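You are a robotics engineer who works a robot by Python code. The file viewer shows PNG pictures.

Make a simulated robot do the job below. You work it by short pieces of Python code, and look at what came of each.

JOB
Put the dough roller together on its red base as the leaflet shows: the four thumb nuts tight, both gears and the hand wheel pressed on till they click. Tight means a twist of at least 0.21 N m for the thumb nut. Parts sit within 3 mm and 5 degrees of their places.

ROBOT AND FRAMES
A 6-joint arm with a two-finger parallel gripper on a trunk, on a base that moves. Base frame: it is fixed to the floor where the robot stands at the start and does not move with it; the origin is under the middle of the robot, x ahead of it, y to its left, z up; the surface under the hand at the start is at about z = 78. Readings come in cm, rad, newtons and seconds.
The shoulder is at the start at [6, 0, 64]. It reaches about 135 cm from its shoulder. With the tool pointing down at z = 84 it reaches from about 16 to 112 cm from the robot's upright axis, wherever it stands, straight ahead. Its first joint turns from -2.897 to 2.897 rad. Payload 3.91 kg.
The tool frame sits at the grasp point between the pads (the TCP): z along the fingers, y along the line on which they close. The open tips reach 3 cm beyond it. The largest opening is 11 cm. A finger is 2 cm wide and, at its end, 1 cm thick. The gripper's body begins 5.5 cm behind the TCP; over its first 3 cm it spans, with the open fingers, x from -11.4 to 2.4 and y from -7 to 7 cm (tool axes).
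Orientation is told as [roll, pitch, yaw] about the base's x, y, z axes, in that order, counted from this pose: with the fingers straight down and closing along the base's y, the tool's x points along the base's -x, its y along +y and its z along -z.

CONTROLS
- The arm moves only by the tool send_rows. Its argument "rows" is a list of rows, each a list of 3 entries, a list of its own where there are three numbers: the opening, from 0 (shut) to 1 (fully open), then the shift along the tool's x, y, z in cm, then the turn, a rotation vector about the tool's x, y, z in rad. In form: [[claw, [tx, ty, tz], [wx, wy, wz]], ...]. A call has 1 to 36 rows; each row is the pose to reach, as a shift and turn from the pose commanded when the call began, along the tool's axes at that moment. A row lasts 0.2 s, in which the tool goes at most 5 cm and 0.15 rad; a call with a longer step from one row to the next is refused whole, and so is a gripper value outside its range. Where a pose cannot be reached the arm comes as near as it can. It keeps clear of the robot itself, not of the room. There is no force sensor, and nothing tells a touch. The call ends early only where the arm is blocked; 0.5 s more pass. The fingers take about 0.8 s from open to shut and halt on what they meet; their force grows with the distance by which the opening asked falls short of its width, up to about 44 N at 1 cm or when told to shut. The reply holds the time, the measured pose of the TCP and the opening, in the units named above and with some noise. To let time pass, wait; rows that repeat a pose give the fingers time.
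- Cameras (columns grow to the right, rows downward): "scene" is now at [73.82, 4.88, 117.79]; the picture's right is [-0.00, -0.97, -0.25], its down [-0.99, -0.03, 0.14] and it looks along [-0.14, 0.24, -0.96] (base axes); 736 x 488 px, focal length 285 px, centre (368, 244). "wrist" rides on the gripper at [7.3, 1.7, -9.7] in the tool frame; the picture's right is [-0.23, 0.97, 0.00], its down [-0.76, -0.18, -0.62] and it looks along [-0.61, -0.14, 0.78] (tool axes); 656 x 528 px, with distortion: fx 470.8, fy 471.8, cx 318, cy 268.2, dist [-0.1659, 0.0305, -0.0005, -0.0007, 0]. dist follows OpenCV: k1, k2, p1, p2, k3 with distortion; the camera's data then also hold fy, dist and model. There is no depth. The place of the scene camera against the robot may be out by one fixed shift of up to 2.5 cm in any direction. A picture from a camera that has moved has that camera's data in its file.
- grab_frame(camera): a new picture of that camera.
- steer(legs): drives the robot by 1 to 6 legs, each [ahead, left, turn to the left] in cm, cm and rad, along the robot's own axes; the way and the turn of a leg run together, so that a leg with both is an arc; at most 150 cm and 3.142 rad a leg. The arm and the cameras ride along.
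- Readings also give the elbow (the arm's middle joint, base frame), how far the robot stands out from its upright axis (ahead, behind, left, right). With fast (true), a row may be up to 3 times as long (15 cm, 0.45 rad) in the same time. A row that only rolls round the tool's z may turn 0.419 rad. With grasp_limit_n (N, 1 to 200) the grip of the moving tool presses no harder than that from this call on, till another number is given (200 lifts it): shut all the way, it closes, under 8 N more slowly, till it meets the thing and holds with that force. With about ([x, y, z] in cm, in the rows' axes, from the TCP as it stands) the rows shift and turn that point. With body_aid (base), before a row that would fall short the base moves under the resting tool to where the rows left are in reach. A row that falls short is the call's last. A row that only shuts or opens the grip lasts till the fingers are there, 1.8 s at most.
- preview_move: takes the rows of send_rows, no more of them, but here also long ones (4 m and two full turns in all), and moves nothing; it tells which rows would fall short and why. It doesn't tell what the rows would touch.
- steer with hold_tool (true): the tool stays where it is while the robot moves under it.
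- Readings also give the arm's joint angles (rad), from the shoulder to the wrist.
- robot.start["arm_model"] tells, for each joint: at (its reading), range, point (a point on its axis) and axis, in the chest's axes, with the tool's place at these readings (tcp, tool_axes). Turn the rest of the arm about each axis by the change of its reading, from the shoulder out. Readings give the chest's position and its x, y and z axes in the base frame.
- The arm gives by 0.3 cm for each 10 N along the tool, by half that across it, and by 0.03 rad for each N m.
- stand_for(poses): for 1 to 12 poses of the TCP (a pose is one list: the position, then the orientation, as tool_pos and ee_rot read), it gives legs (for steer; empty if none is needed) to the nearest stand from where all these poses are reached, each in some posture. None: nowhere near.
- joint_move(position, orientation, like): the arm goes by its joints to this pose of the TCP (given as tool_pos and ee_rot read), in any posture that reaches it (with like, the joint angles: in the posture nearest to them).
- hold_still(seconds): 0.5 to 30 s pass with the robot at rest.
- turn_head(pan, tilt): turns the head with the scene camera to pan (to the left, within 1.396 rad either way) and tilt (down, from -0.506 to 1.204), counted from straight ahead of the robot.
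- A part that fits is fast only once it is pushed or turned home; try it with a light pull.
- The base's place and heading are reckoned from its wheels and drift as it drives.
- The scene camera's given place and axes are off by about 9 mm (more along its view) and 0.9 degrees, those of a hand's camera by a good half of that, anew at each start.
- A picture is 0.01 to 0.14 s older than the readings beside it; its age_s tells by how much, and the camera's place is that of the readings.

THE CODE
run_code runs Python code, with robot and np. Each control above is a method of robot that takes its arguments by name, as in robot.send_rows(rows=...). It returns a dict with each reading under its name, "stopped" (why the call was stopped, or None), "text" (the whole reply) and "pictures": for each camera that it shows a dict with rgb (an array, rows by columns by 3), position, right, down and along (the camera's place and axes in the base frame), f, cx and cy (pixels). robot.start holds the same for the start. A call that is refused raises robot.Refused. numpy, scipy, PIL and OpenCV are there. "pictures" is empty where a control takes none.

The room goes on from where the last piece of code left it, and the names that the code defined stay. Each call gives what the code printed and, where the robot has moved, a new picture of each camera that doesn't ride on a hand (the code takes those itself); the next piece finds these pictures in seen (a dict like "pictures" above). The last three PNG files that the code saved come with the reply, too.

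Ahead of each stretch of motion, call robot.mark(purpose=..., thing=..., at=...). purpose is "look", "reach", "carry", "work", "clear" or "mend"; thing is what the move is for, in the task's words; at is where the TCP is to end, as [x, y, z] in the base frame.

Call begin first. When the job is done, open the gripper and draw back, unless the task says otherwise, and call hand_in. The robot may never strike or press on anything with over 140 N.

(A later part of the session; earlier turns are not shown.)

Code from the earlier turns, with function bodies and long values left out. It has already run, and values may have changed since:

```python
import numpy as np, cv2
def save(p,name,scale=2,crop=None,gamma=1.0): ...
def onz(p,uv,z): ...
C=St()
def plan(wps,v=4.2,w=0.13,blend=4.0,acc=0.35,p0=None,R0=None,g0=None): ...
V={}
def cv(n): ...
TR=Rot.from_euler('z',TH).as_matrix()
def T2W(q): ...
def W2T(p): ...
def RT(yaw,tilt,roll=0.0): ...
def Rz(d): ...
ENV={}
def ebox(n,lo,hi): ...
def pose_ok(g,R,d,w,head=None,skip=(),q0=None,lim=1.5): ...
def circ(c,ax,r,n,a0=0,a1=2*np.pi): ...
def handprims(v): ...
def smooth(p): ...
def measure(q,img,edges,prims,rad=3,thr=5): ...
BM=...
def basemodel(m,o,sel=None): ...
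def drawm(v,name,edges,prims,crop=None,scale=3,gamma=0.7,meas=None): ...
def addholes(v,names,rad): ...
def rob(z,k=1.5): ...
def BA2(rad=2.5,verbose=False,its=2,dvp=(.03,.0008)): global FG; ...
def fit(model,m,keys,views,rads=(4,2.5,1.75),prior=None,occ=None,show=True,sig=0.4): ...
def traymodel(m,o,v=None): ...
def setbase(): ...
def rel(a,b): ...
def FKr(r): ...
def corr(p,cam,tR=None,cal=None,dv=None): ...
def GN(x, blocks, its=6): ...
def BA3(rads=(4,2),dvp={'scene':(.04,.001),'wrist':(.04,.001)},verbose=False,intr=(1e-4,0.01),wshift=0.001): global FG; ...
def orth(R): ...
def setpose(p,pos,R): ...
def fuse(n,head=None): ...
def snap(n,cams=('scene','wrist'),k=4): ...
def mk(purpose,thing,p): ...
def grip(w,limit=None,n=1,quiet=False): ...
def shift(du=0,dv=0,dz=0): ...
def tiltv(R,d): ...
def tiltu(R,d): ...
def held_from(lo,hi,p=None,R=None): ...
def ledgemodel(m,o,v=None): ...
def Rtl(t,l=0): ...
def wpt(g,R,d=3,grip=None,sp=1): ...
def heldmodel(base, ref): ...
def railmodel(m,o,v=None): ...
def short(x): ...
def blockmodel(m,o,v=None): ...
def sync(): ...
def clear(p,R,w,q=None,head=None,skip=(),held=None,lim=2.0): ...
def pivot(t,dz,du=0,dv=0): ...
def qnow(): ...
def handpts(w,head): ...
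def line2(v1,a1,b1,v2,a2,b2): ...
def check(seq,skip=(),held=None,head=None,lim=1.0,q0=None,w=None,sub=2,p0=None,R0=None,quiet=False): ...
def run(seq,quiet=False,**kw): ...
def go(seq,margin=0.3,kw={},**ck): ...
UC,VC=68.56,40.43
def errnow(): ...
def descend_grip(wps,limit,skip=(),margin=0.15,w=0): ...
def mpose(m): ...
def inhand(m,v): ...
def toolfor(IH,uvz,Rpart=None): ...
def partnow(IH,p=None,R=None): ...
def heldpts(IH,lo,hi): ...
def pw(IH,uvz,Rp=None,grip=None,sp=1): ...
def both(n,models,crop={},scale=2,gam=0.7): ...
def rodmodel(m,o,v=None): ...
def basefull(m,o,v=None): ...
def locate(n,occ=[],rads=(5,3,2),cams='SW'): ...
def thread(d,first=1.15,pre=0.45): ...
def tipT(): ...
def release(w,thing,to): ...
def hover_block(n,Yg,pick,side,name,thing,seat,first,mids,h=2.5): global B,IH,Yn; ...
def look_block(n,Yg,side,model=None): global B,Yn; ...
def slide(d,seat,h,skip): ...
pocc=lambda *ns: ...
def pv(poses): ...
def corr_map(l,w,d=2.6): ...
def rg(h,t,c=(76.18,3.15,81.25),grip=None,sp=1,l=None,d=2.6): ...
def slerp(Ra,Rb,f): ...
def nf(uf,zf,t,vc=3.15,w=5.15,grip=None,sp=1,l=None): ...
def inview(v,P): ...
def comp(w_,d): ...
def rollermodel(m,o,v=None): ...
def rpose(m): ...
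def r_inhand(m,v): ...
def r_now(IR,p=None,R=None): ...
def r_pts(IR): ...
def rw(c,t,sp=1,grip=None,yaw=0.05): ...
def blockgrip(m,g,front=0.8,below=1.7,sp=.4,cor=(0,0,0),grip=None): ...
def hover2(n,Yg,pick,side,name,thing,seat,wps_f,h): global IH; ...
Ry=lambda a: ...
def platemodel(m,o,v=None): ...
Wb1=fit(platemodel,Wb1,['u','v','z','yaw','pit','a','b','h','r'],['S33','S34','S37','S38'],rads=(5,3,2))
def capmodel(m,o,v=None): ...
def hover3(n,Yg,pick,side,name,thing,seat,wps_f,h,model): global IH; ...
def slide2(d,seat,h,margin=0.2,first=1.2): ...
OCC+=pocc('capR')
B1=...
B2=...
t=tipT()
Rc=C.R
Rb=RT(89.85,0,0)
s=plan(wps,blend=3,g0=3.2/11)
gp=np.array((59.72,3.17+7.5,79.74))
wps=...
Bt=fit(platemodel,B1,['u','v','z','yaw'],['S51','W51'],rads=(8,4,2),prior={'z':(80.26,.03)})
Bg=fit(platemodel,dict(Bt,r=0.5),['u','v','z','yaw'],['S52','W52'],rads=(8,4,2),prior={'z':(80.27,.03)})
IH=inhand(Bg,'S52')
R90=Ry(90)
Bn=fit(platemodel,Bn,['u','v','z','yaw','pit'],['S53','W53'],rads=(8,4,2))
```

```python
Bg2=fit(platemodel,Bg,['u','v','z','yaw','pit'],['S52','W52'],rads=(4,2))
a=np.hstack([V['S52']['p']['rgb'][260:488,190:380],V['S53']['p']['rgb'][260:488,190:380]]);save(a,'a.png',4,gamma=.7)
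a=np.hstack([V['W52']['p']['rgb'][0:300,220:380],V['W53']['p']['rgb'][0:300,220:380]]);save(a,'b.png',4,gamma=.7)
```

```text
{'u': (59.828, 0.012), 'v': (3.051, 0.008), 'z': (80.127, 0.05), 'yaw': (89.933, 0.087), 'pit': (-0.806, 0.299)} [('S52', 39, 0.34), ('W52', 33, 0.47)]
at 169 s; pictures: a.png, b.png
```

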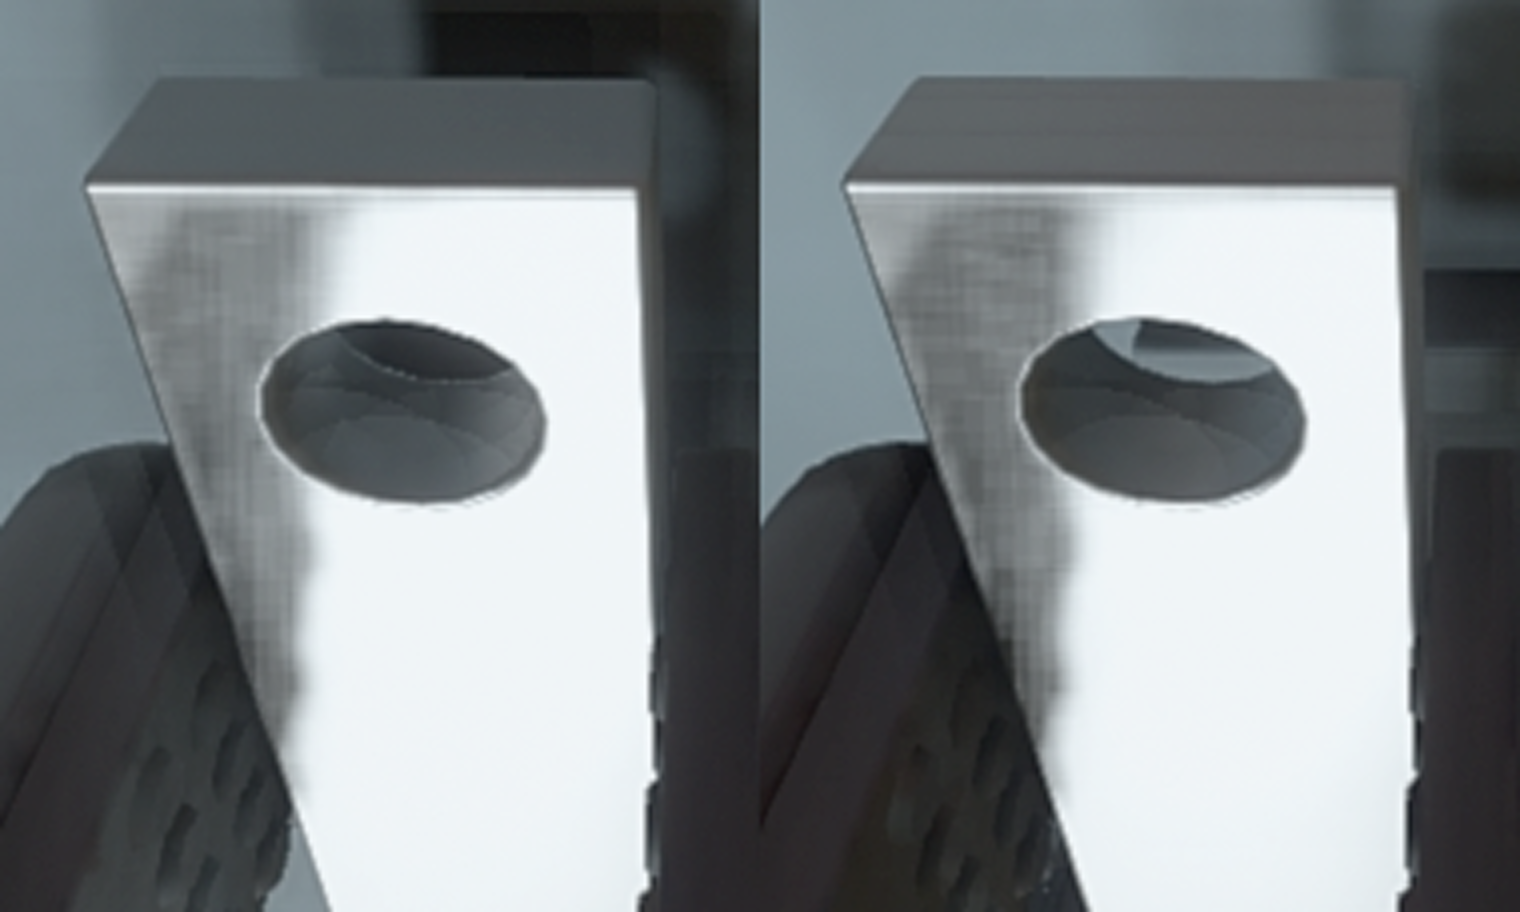

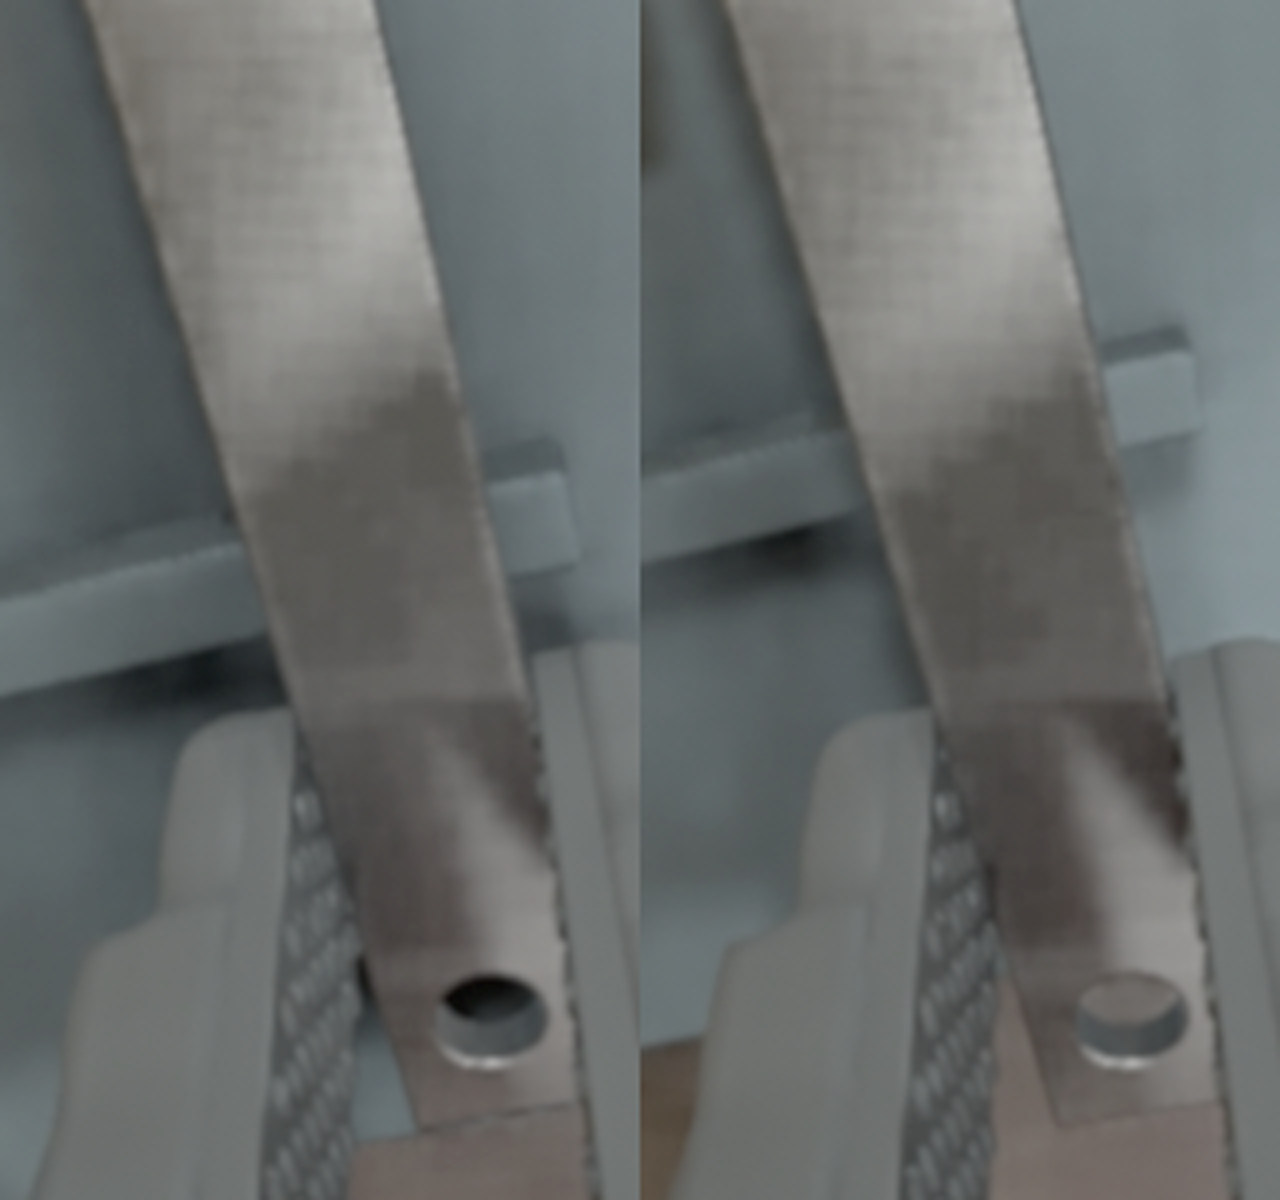

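```python
HBar=heldpts(IH,(-10.6,-.9,-.6),(10.6,.9,0))
wps=[pw(IH,(60,14,92),R90),pw(IH,(61,35,97),R90),pw(IH,(64,VC+.3,97),R90),pw(IH,(70,VC+.1,96.9),R90,sp=.7),pw(IH,(UC+2.8-0.08,VC+.05,95.6),R90,sp=.5)]
go(plan(wps,blend=4,acc=.25),0.5,held=HBar,w=1.8,lim=2)
snap(54)
Bn=dict(Bg,**partnow(IH));print(partnow(IH))
Bn=fit(platemodel,Bn,['u','v','z','yaw'],['S54','W54'],rads=(4,2),prior={'z':(Bn['z'],.02),'yaw':(Bn['yaw'],.1)})
pr=platemodel(Bn,0)[1][0];ob=[('b',pr[1],pr[2],np.array(pr[3])+0.12)]
def topmodel(m,o,v=None):
    """base, rod tops and both caps"""
    e,pr=basefull(m,o,v);R=TR@Rz(m['yaw']);c=T2W((m['u'],m['v'],0))
    for s in(-1,1):
        for t in(-1,1): e.append(circ(c+R@np.array([t*2.8,s*9.5,94.24]),[0,0,1],0.28,12))
    return e,pr
B=fit(topmodel,BM,['u','v','yaw'],['S54','W54'],occ=OCC+ob,rads=(6,3,2),prior={'yaw':(0.05,0.1)})
both(54,[(platemodel,Bn),(topmodel,B)],scale=2)
```

```text
16 rows; q end [-0.8   0.39  0.    1.24  0.01  1.51 -0.93] margins [2.01 1.44 0.57 2.85 0.49 1.64] min|q5| 1.17 max dq 0.08 
  near: ['held-rodFR 0.70@15', 'held-rodFL 0.70@15', 'finger-rodFL 0.98@15', 'cam-ledge 1.70@15', 'held-b2 1.85@0', 'head-lwall 1.93@12', 'finger-rodNL 1.95@13']
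t 172.9 TCP [71.34 48.07 97.91] open 1.72 err [ 0.04  0.04 -0.01] [-0.0, 0.0, -0.002] q [-0.808, 0.382, 0.0, 1.244, 0.005, 1.504, -0.927] [0.0, -0.4, -0.005]
snap 54 TCP(table) [71.41 48.08 97.92] meas-cmd(table) [ 0.11  0.05 -0.  ] [-0.0004, -0.0002, -0.001]
{'u': np.float64(71.38587174665795), 'v': np.float64(40.52969375517473), 'z': np.float64(95.59983661732868), 'yaw': np.float64(89.94513589709479), 'pit': np.float64(0.02464517675845553), 'rol': np.float64(-0.01068010211291401)}
{'u': (71.374, 0.009), 'v': (40.54, 0.007), 'z': (95.605, 0.007), 'yaw': (89.902, 0.064)} [('S54', 36, 0.5), ('W54', 29, 0.34)]
{'u': (68.486, 0.009), 'v': (40.4, 0.006), 'yaw': (-0.069, 0.05)} [('S54', 83, 0.52), ('W54', 61, 0.65)]
at 173 s; pictures: scene, a.png, b.png
```

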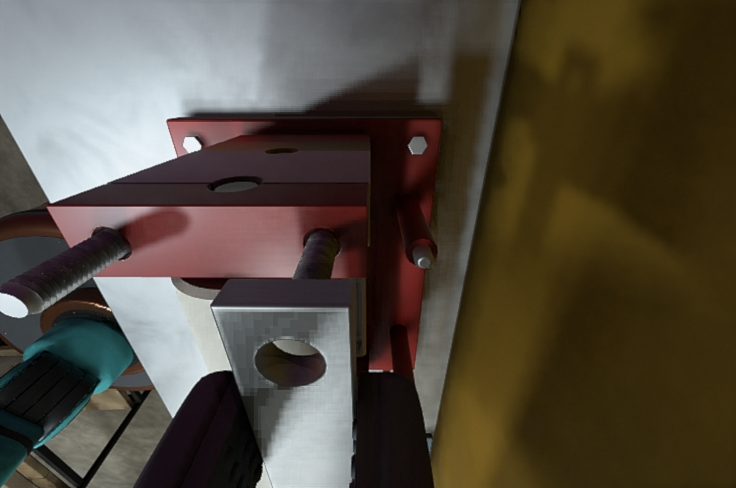

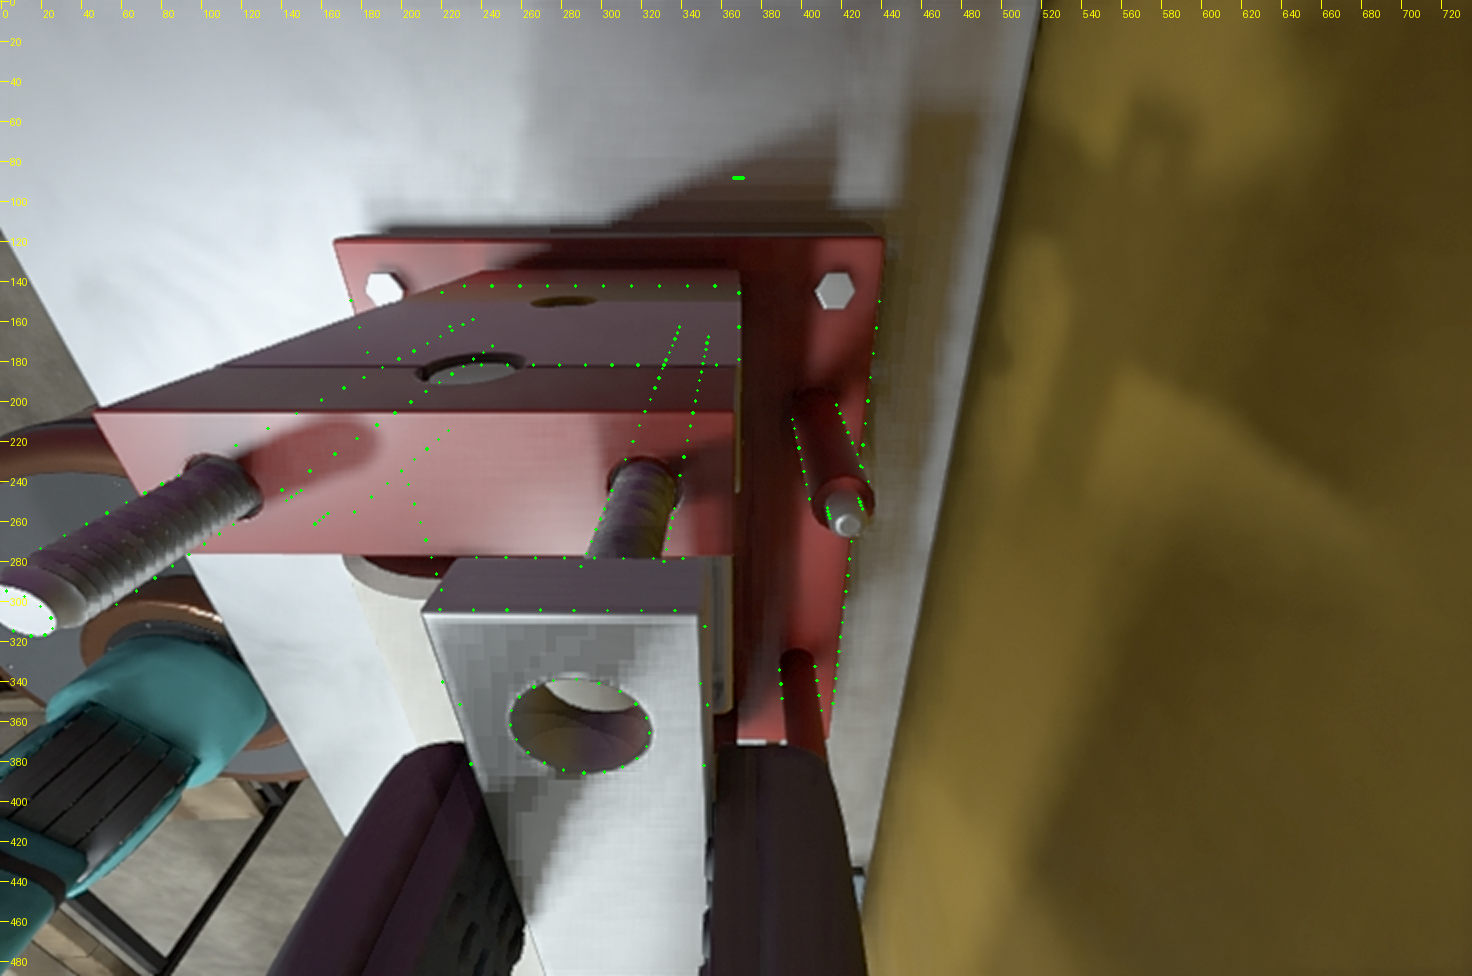

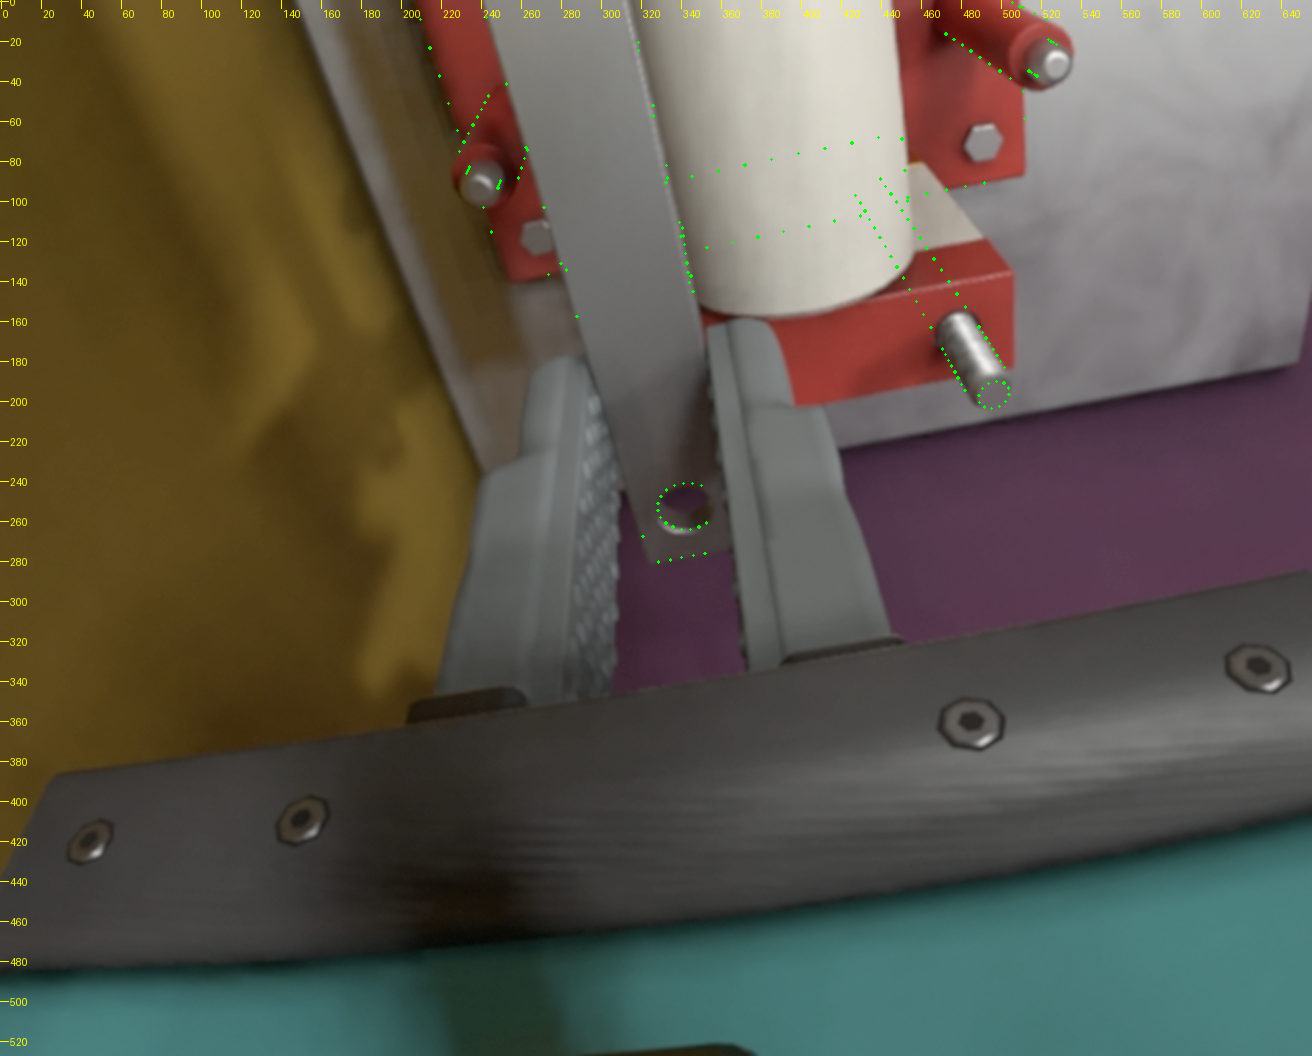

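```python
d=(B['u']+2.8-Bn['u'],B['v']-Bn['v']+0.02);print(d)
p0=C.p.copy()
run([(p0+T2W((d[0],d[1],-z)),C.R,C.g) for z in (0.2,0.5,0.8,1.2,1.6)])
snap(55)
Bn=dict(Bg,**partnow(IH));print(partnow(IH))
Bn=fit(platemodel,Bn,['u','v','z','yaw','pit'],['S55','W55'],rads=(6,3,2))
a=np.hstack([V['S54']['p']['rgb'][200:488,190:400],V['S55']['p']['rgb'][200:488,190:400]]);save(a,'a.png',3,gamma=.7)
a=np.hstack([V['W54']['p']['rgb'][0:300,220:400],V['W55']['p']['rgb'][0:300,220:400]]);save(a,'b.png',3,gamma=.7)
```

```text
(np.float64(-0.08777036775090608), np.float64(-0.1201213630984941))
t 174.3 TCP [71.27 47.91 96.35] open 1.72 err [ 0.06 -0.    0.03] [0.001, -0.002, 0.003] q [-0.808, 0.375, 0.0, 1.283, 0.005, 1.471, -0.932] [0.0, -0.4, -0.005]
snap 55 TCP(table) [71.28 47.88 96.34] meas-cmd(table) [ 0.07 -0.03  0.02] [0.0002, -0.0017, 0.0031]
{'u': np.float64(71.2902149404926), 'v': np.float64(40.33143014794794), 'z': np.float64(94.01359911810376), 'yaw': np.float64(90.1756864651762), 'pit': np.float64(-0.011765147637652566), 'rol': np.float64(-0.10006655943864708)}
{'u': (71.323, 0.013), 'v': (40.345, 0.008), 'z': (93.812, 0.058), 'yaw': (90.398, 0.093), 'pit': (-1.305, 0.34)} [('S55', 40, 0.47), ('W55', 27, 0.34)]
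at 174 s; pictures: scene, a.png, b.png
```

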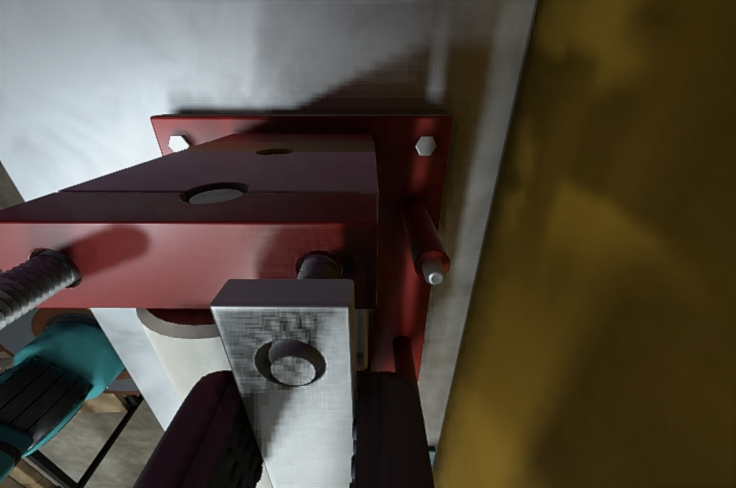

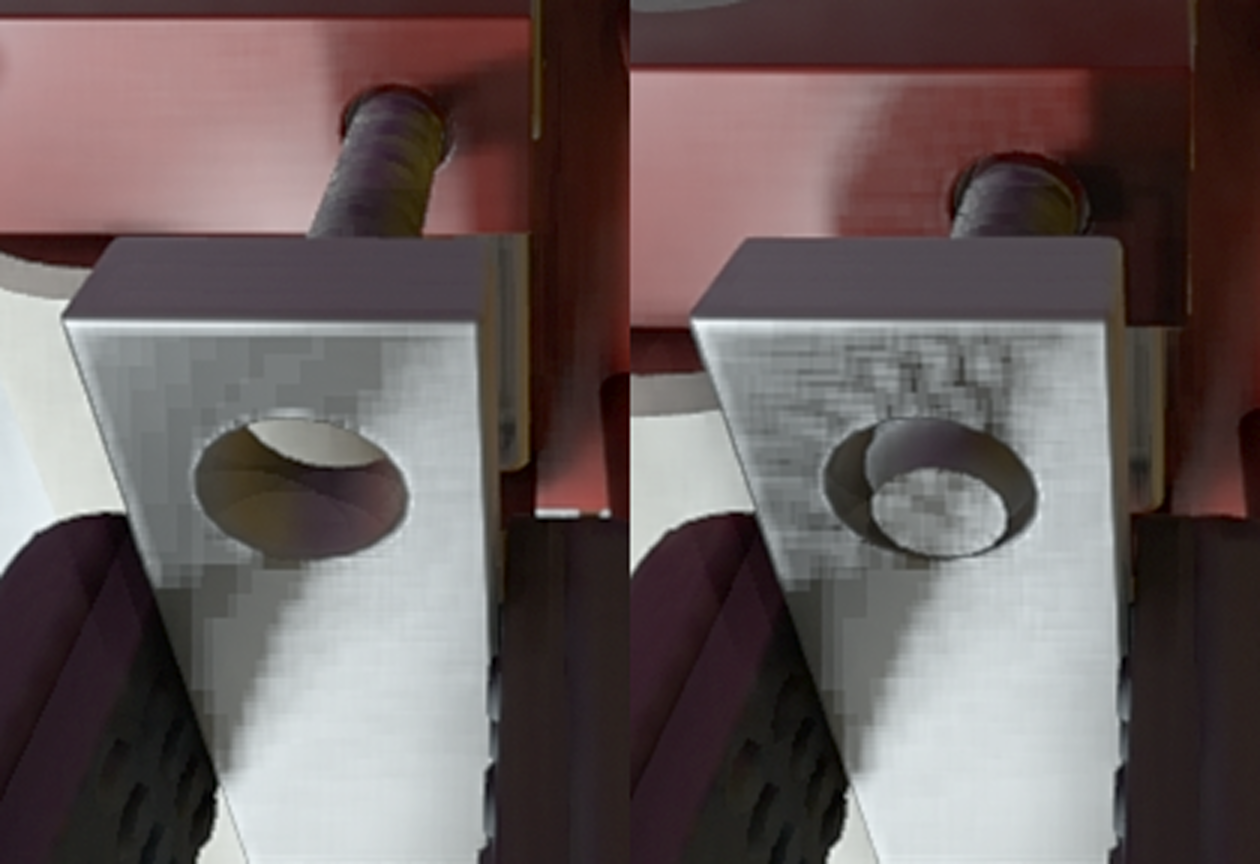

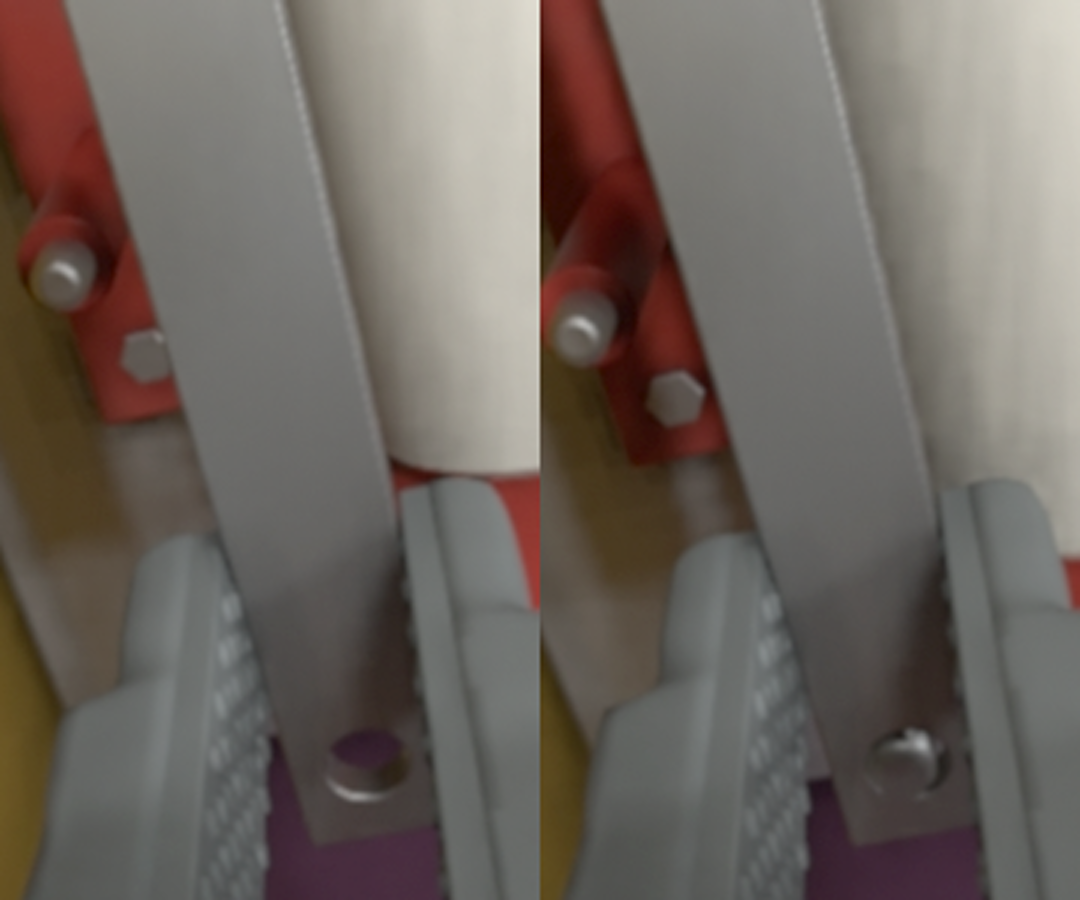

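```python
dz=92.5-W2T(C.mp+3*C.mR[:,2])[2];print(dz)
run([(shift(0,0.02,dz*f),C.R,C.g) for f in (.35,.75,1)])
release(2.5,'tie bar',C.p+T2W((-4,0,4)))
snap(56)
Bn=dict(Bg,u=UC+2.75,v=VC-.05,z=92.4,yaw=90)
Bn=fit(platemodel,Bn,['u','v','z','yaw'],['S56','W56'],rads=(10,5,2))
both(56,[(platemodel,Bn)],scale=1)
```

```text
-0.8353280009215069
t 175.3 TCP [71.26 47.96 95.52] open 1.72 err [0.05 0.03 0.04] [0.002, -0.001, 0.001] q [-0.806, 0.377, 0.0, 1.295, 0.005, 1.459, -0.929] [0.0, -0.4, -0.005]
t 175.9 TCP [71.28 47.95 95.51] open 2.52 err [0.07 0.02 0.03] [0.002, 0.001, 0.001] q [-0.806, 0.377, 0.0, 1.295, 0.007, 1.459, -0.929] [0.0, -0.4, -0.005]
snap 56 TCP(table) [71.3  47.91 95.52] meas-cmd(table) [ 0.1  -0.02  0.04] [0.0003, 0.0008, 0.0001]
{'u': (71.315, 0.011), 'v': (40.407, 0.006), 'z': (92.365, 0.009), 'yaw': (90.253, 0.083)} [('S56', 43, 0.65), ('W56', 50, 0.41)]
at 176 s; pictures: scene, a.png, b.png
```

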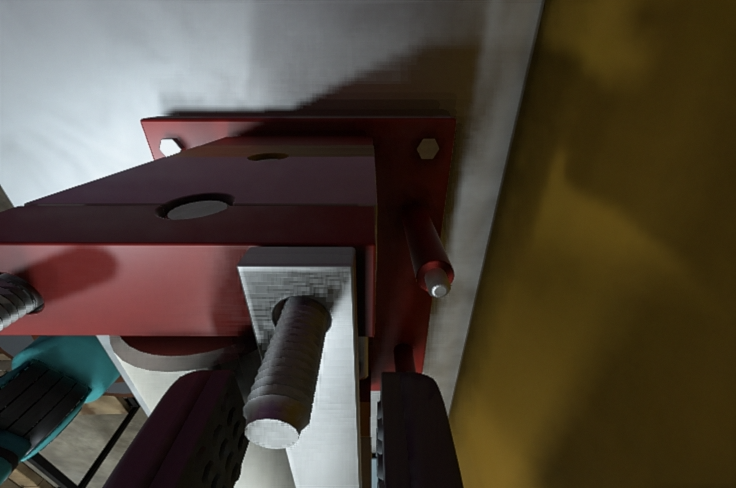

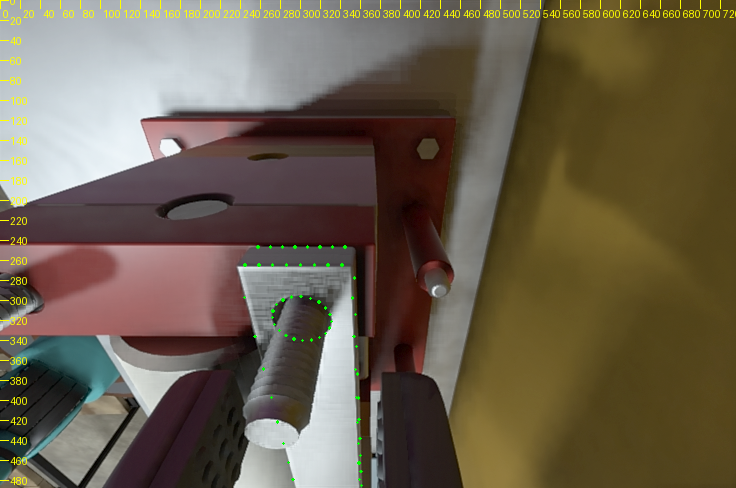

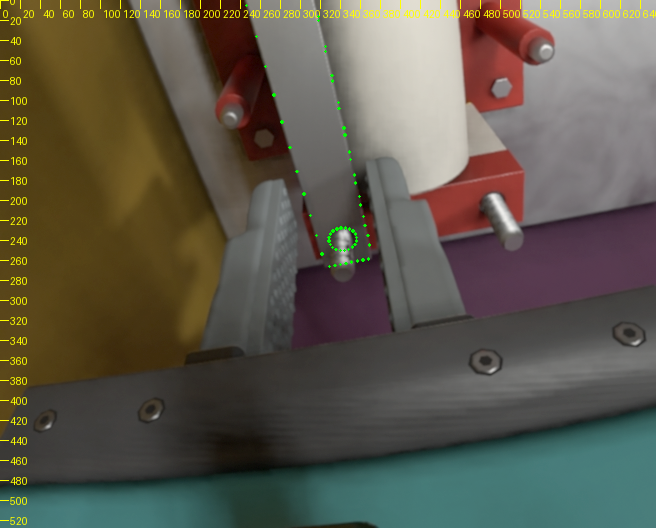

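```python
ebox('barF',(UC+1.9,VC-10.6,91.8),(UC+3.7,VC+10.6,92.4));OCC+=pocc('barF')
for px,z in (((720,68),78.8),((734,120),78.8)): print(np.round(W2T(onz(cv('S48'),px,z)),2))
ebox('rl3',(56,-19.9,78.8),(66.5,-18.9,79.75));ebox('rl4',(55.5,-26.9,78.8),(66.5,-25.9,79.75))
c2,R2b=mpose(B2);gp=W2T(c2+R2b@[1.5,0,-0.56-0.08]);print(gp)
Rb2=RT(B2['yaw'],-B2['pit'],0);print(np.round(Rb2.T@R2b,3))
t=tipT();Rc=C.R
gp=gp+[-0.04,0,0.1]
wps=[wpt(t+[0,0,3.3],Rc,sp=.6),wpt(t+[-8.5,-0.5,4.3],Rc),wpt((58,30,97),Rc,grip=2.8/11),wpt(gp+[0,4,9],Rb2),wpt(gp+[0,0.15,2],Rb2,sp=.6),wpt(gp,Rb2,sp=.3)]
mk('reach','tie bar',wps[-1][0])
go(plan(wps,blend=2.5),0.1,lim=1.3,skip=('b2',))
snap(57)
Bt=fit(platemodel,dict(B2,r=.5),['u','v','z','yaw'],['S57','W57'],rads=(8,4,2))
print('tips',W2T(C.mp+3*C.mR[:,2]),inhand(Bt,'S57')[0])
both(57,[(platemodel,Bt)],scale={'S':1,'W':1})
```

```text
[ 58.9  -19.03  78.8 ]
[ 57.33 -19.03  78.8 ]
[ 59.1  -16.93  79.51]
[[-1.  0.  0.]
 [-0.  1. -0.]
 [ 0.  0. -1.]]
25 rows; q end [ 0.09 -0.01  0.    2.04 -0.09  1.09 -1.75] margins [2.01 1.37 0.52 2.77 0.5  1.25] min|q5| 1.09 max dq 0.08 
  near: ['finger-w2 0.41@23', 'finger-white 0.60@0', 'finger-barF 0.61@0', 'finger-mat 0.68@24', 'finger-rl3 0.88@24', 'finger-rodFL 0.92@1', 'finger-capL 1.17@0']
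t 182.3 TCP [ 59.2  -16.82  82.41] open 2.75 err [ 0.14 -0.14 -0.19] [0.003, -0.002, -0.001] q [0.093, -0.014, 0.0, 2.047, -0.087, 1.089, -1.747] [0.0, -0.4, -0.005]
snap 57 TCP(table) [ 59.19 -16.77  82.43] meas-cmd(table) [ 0.12 -0.09 -0.17] [0.0025, -0.002, -0.0016]
{'u': (59.078, 0.038), 'v': (-19.394, 0.98), 'z': (80.293, 0.08), 'yaw': (87.718, 0.075)} [('S57', 20, 0.67), ('W57', 38, 0.47)]
tips [ 59.18 -17.01  79.44] [2.45 0.01 2.34]
at 182 s; pictures: scene, a.png, b.png
```

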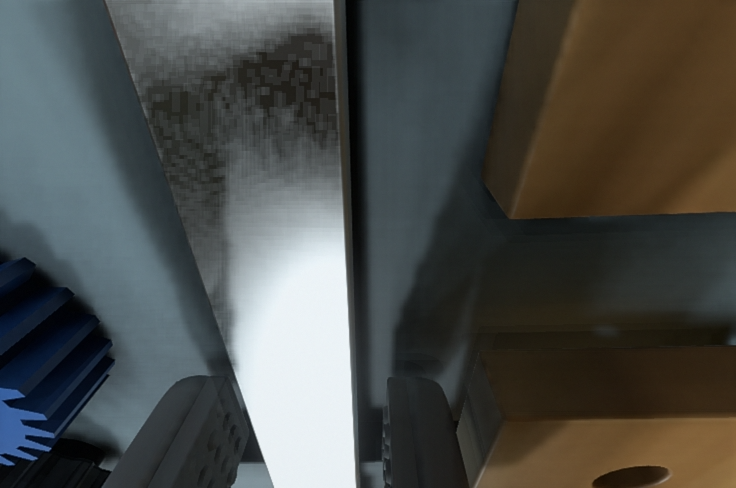

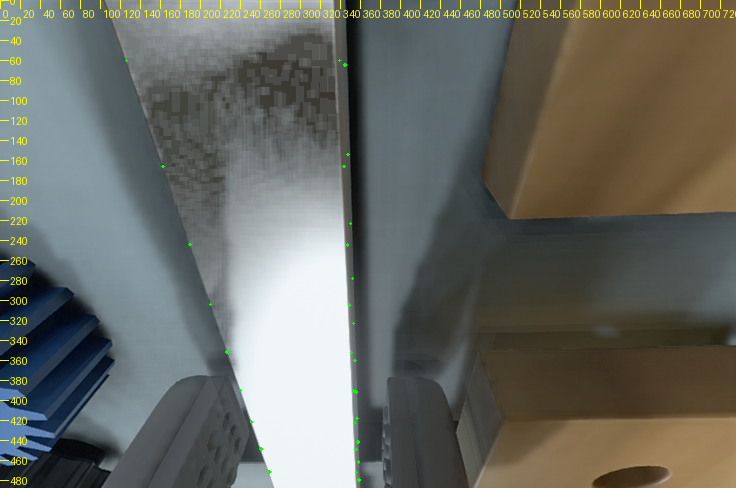

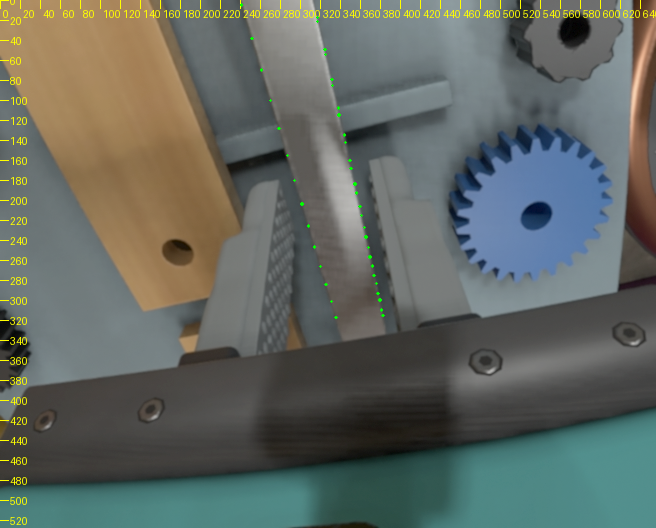

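```python
grip(0,200)
snap(58)
Wb2=dict(Wb1,u=64.38,v=-22.9,z=80.75,yaw=90,pit=0,a=8.0,h=1.0,r=.55)
o2=[('b',T2W((69.3,-14.4,81.3)),TR,(1.3,4.1,2.6))]
A1=fit(platemodel,Wb2,['u','v','z'],['S33','W33','S34','W34'],rads=(5,3,2),occ=o2)
A2=fit(platemodel,A1,['u','v','z'],['S58','W58'],rads=(6,3,2))
Bq=fit(platemodel,dict(B2,r=.5),['u','v','z'],['S33','W33','S34','W34'],rads=(4,2))
Bg=dict(B2,r=.5,v=Bq['v']+A2['v']-A1['v']);print(Bg['v'])
Bg=fit(platemodel,Bg,['u','z','yaw'],['S58','W58'],rads=(8,4,2))
IH=inhand(Bg,'S58');print(IH)
both(58,[(platemodel,Bg),(platemodel,A2)],scale={'S':1,'W':1})
```

```text
t 182.9 TCP [ 59.2  -16.81  82.41] open 1.73 err [ 0.13 -0.13 -0.19] [0.003, -0.002, -0.001] q [0.093, -0.014, 0.0, 2.047, -0.086, 1.089, -1.749] [0.0, -0.4, -0.005]
snap 58 TCP(table) [ 59.18 -16.76  82.43] meas-cmd(table) [ 0.11 -0.08 -0.17] [0.0027, -0.0017, -0.0014]
{'u': (64.352, 0.005), 'v': (-22.893, 0.005), 'z': (80.75, 0.007)} [('S33', 25, 0.36), ('W33', 42, 0.64), ('S34', 13, 0.44), ('W34', 54, 0.75)]
{'u': (64.427, 0.004), 'v': (-22.949, 0.009), 'z': (80.691, 0.004)} [('S58', 28, 0.27), ('W58', 60, 0.64)]
{'u': (59.011, 0.014), 'v': (-18.379, 0.012), 'z': (80.22, 0.013)} [('S33', 62, 0.2), ('W33', 49, 0.65), ('S34', 43, 1.19), ('W34', 59, 0.51)]
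-18.43490248797318
{'u': (59.099, 0.005), 'z': (80.172, 0.011), 'yaw': (87.919, 0.068)} [('S58', 12, 0.24), ('W58', 20, 0.65)]
(array([1.49, 0.01, 2.38]), array([[-1.,  0., -0.],
       [ 0.,  1., -0.],
       [ 0., -0., -1.]]))
at 183 s; pictures: scene, a.png, b.png
```

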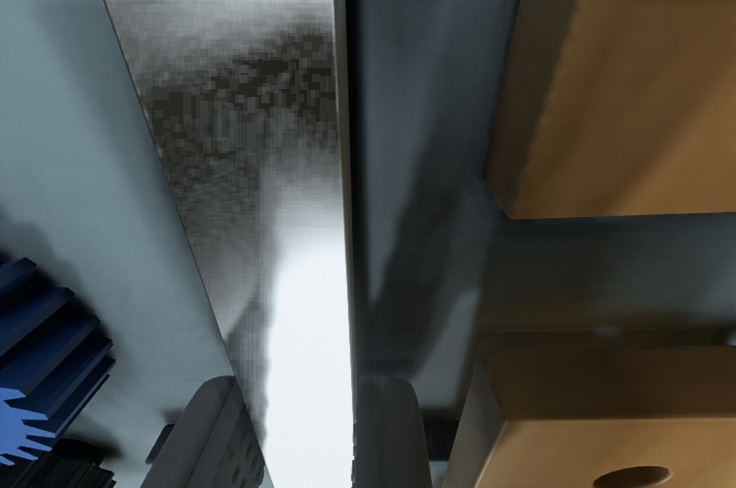

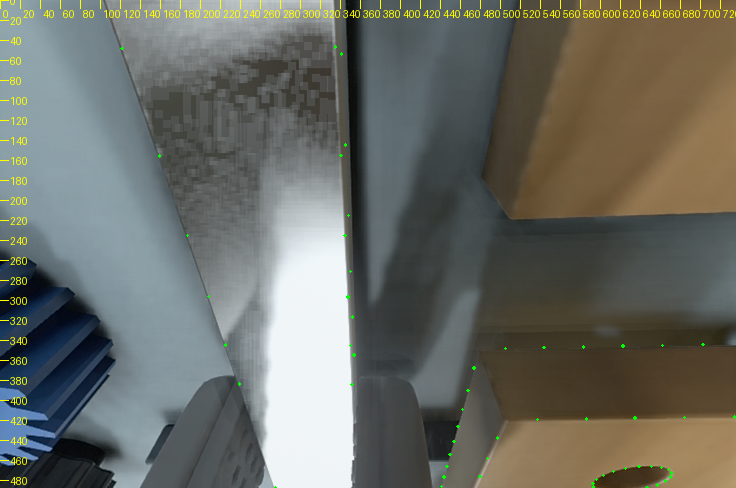

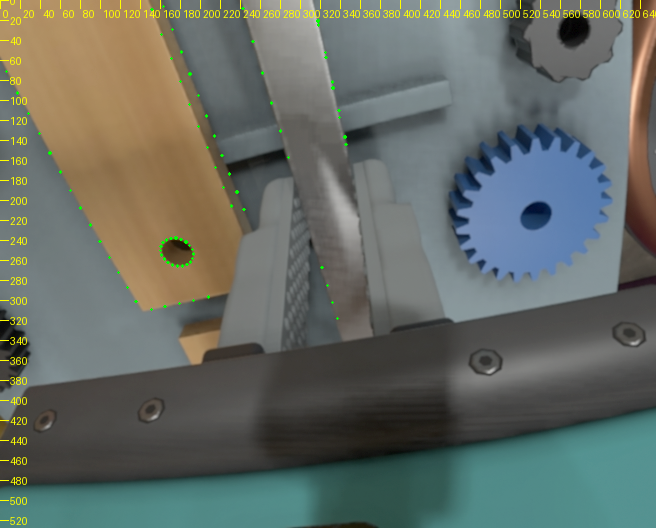

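```python
ENV.pop('b2');HBar=heldpts(IH,(-10.6,-.9,-.6),(10.6,.9,0))
Rp=mpose(Bg)[1]
mk('carry','tie bar',toolfor(IH,(UC-2.8,VC,93),R90)[0])
wps=[pw(IH,(59.1,-18.2,84),Rp,sp=.6),pw(IH,(59.5,5,94),R90),pw(IH,(61.5,33,97),R90),pw(IH,(64.5,VC,96.9),R90,sp=.7),pw(IH,(UC-2.8-0.12,VC,95.6),R90,sp=.5)]
go(plan(wps,blend=4,acc=.25),0.2,held=HBar,w=1.8,lim=1.6,skip=(('held','mat'),('held','rl3')))
snap(59)
Bn=dict(Bg,**partnow(IH));print(partnow(IH))
Bn=fit(platemodel,Bn,['u','z','yaw'],['S59','W59'],rads=(4,2),prior={'z':(Bn['z'],.02),'yaw':(Bn['yaw'],.1)})
pr=platemodel(Bn,0)[1][0];ob=[('b',pr[1],pr[2],np.array(pr[3])+0.12)]
B=fit(topmodel,BM,['u','v','yaw'],['S59','W59'],occ=OCC+ob,rads=(6,3,2),prior={'yaw':(0.0,0.1)})
both(59,[(platemodel,Bn),(topmodel,B)],scale=2)
```

```text
20 rows; q end [-0.78  0.24  0.    1.45  0.    1.45 -0.95] margins [2.07 1.38 0.53 2.77 0.54 1.25] min|q5| 1.10 max dq 0.07 
  near: ['held-rodNR 0.70@19', 'held-rodNL 0.70@19', 'finger-w2 0.88@0', 'finger-rl3 0.99@0', 'held-rl4 1.11@0', 'finger-mat 1.14@0', 'rail-ledge 1.17@17', 'held-table 1.27@0', 'held-w1 1.48@1']
t 188.1 TCP [65.75 41.77 97.98] open 1.73 err [ 0.09 -0.14 -0.  ] [0.003, 0.0, -0.002] q [-0.787, 0.234, 0.0, 1.456, 0.003, 1.447, -0.942] [0.0, -0.4, -0.005]
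snap 59 TCP(table) [65.73 41.8  97.95] meas-cmd(table) [ 0.08 -0.12 -0.04] [0.0023, 0.0005, -0.0016]
{'u': np.float64(65.71348184438841), 'v': np.float64(40.31985238839651), 'z': np.float64(95.5613744603192), 'yaw': np.float64(89.9060152449912), 'pit': np.float64(-0.13153524278451748), 'rol': np.float64(0.028006148675284656)}
{'u': (65.705, 0.006), 'z': (95.578, 0.01), 'yaw': (89.841, 0.054)} [('S59', 15, 0.44), ('W59', 19, 0.74)]
{'u': (68.609, 0.014), 'v': (40.37, 0.03), 'yaw': (0.049, 0.087)} [('S59', 1, 0.64), ('W59', 35, 0.3)]
at 188 s; pictures: scene, a.png, b.png
```

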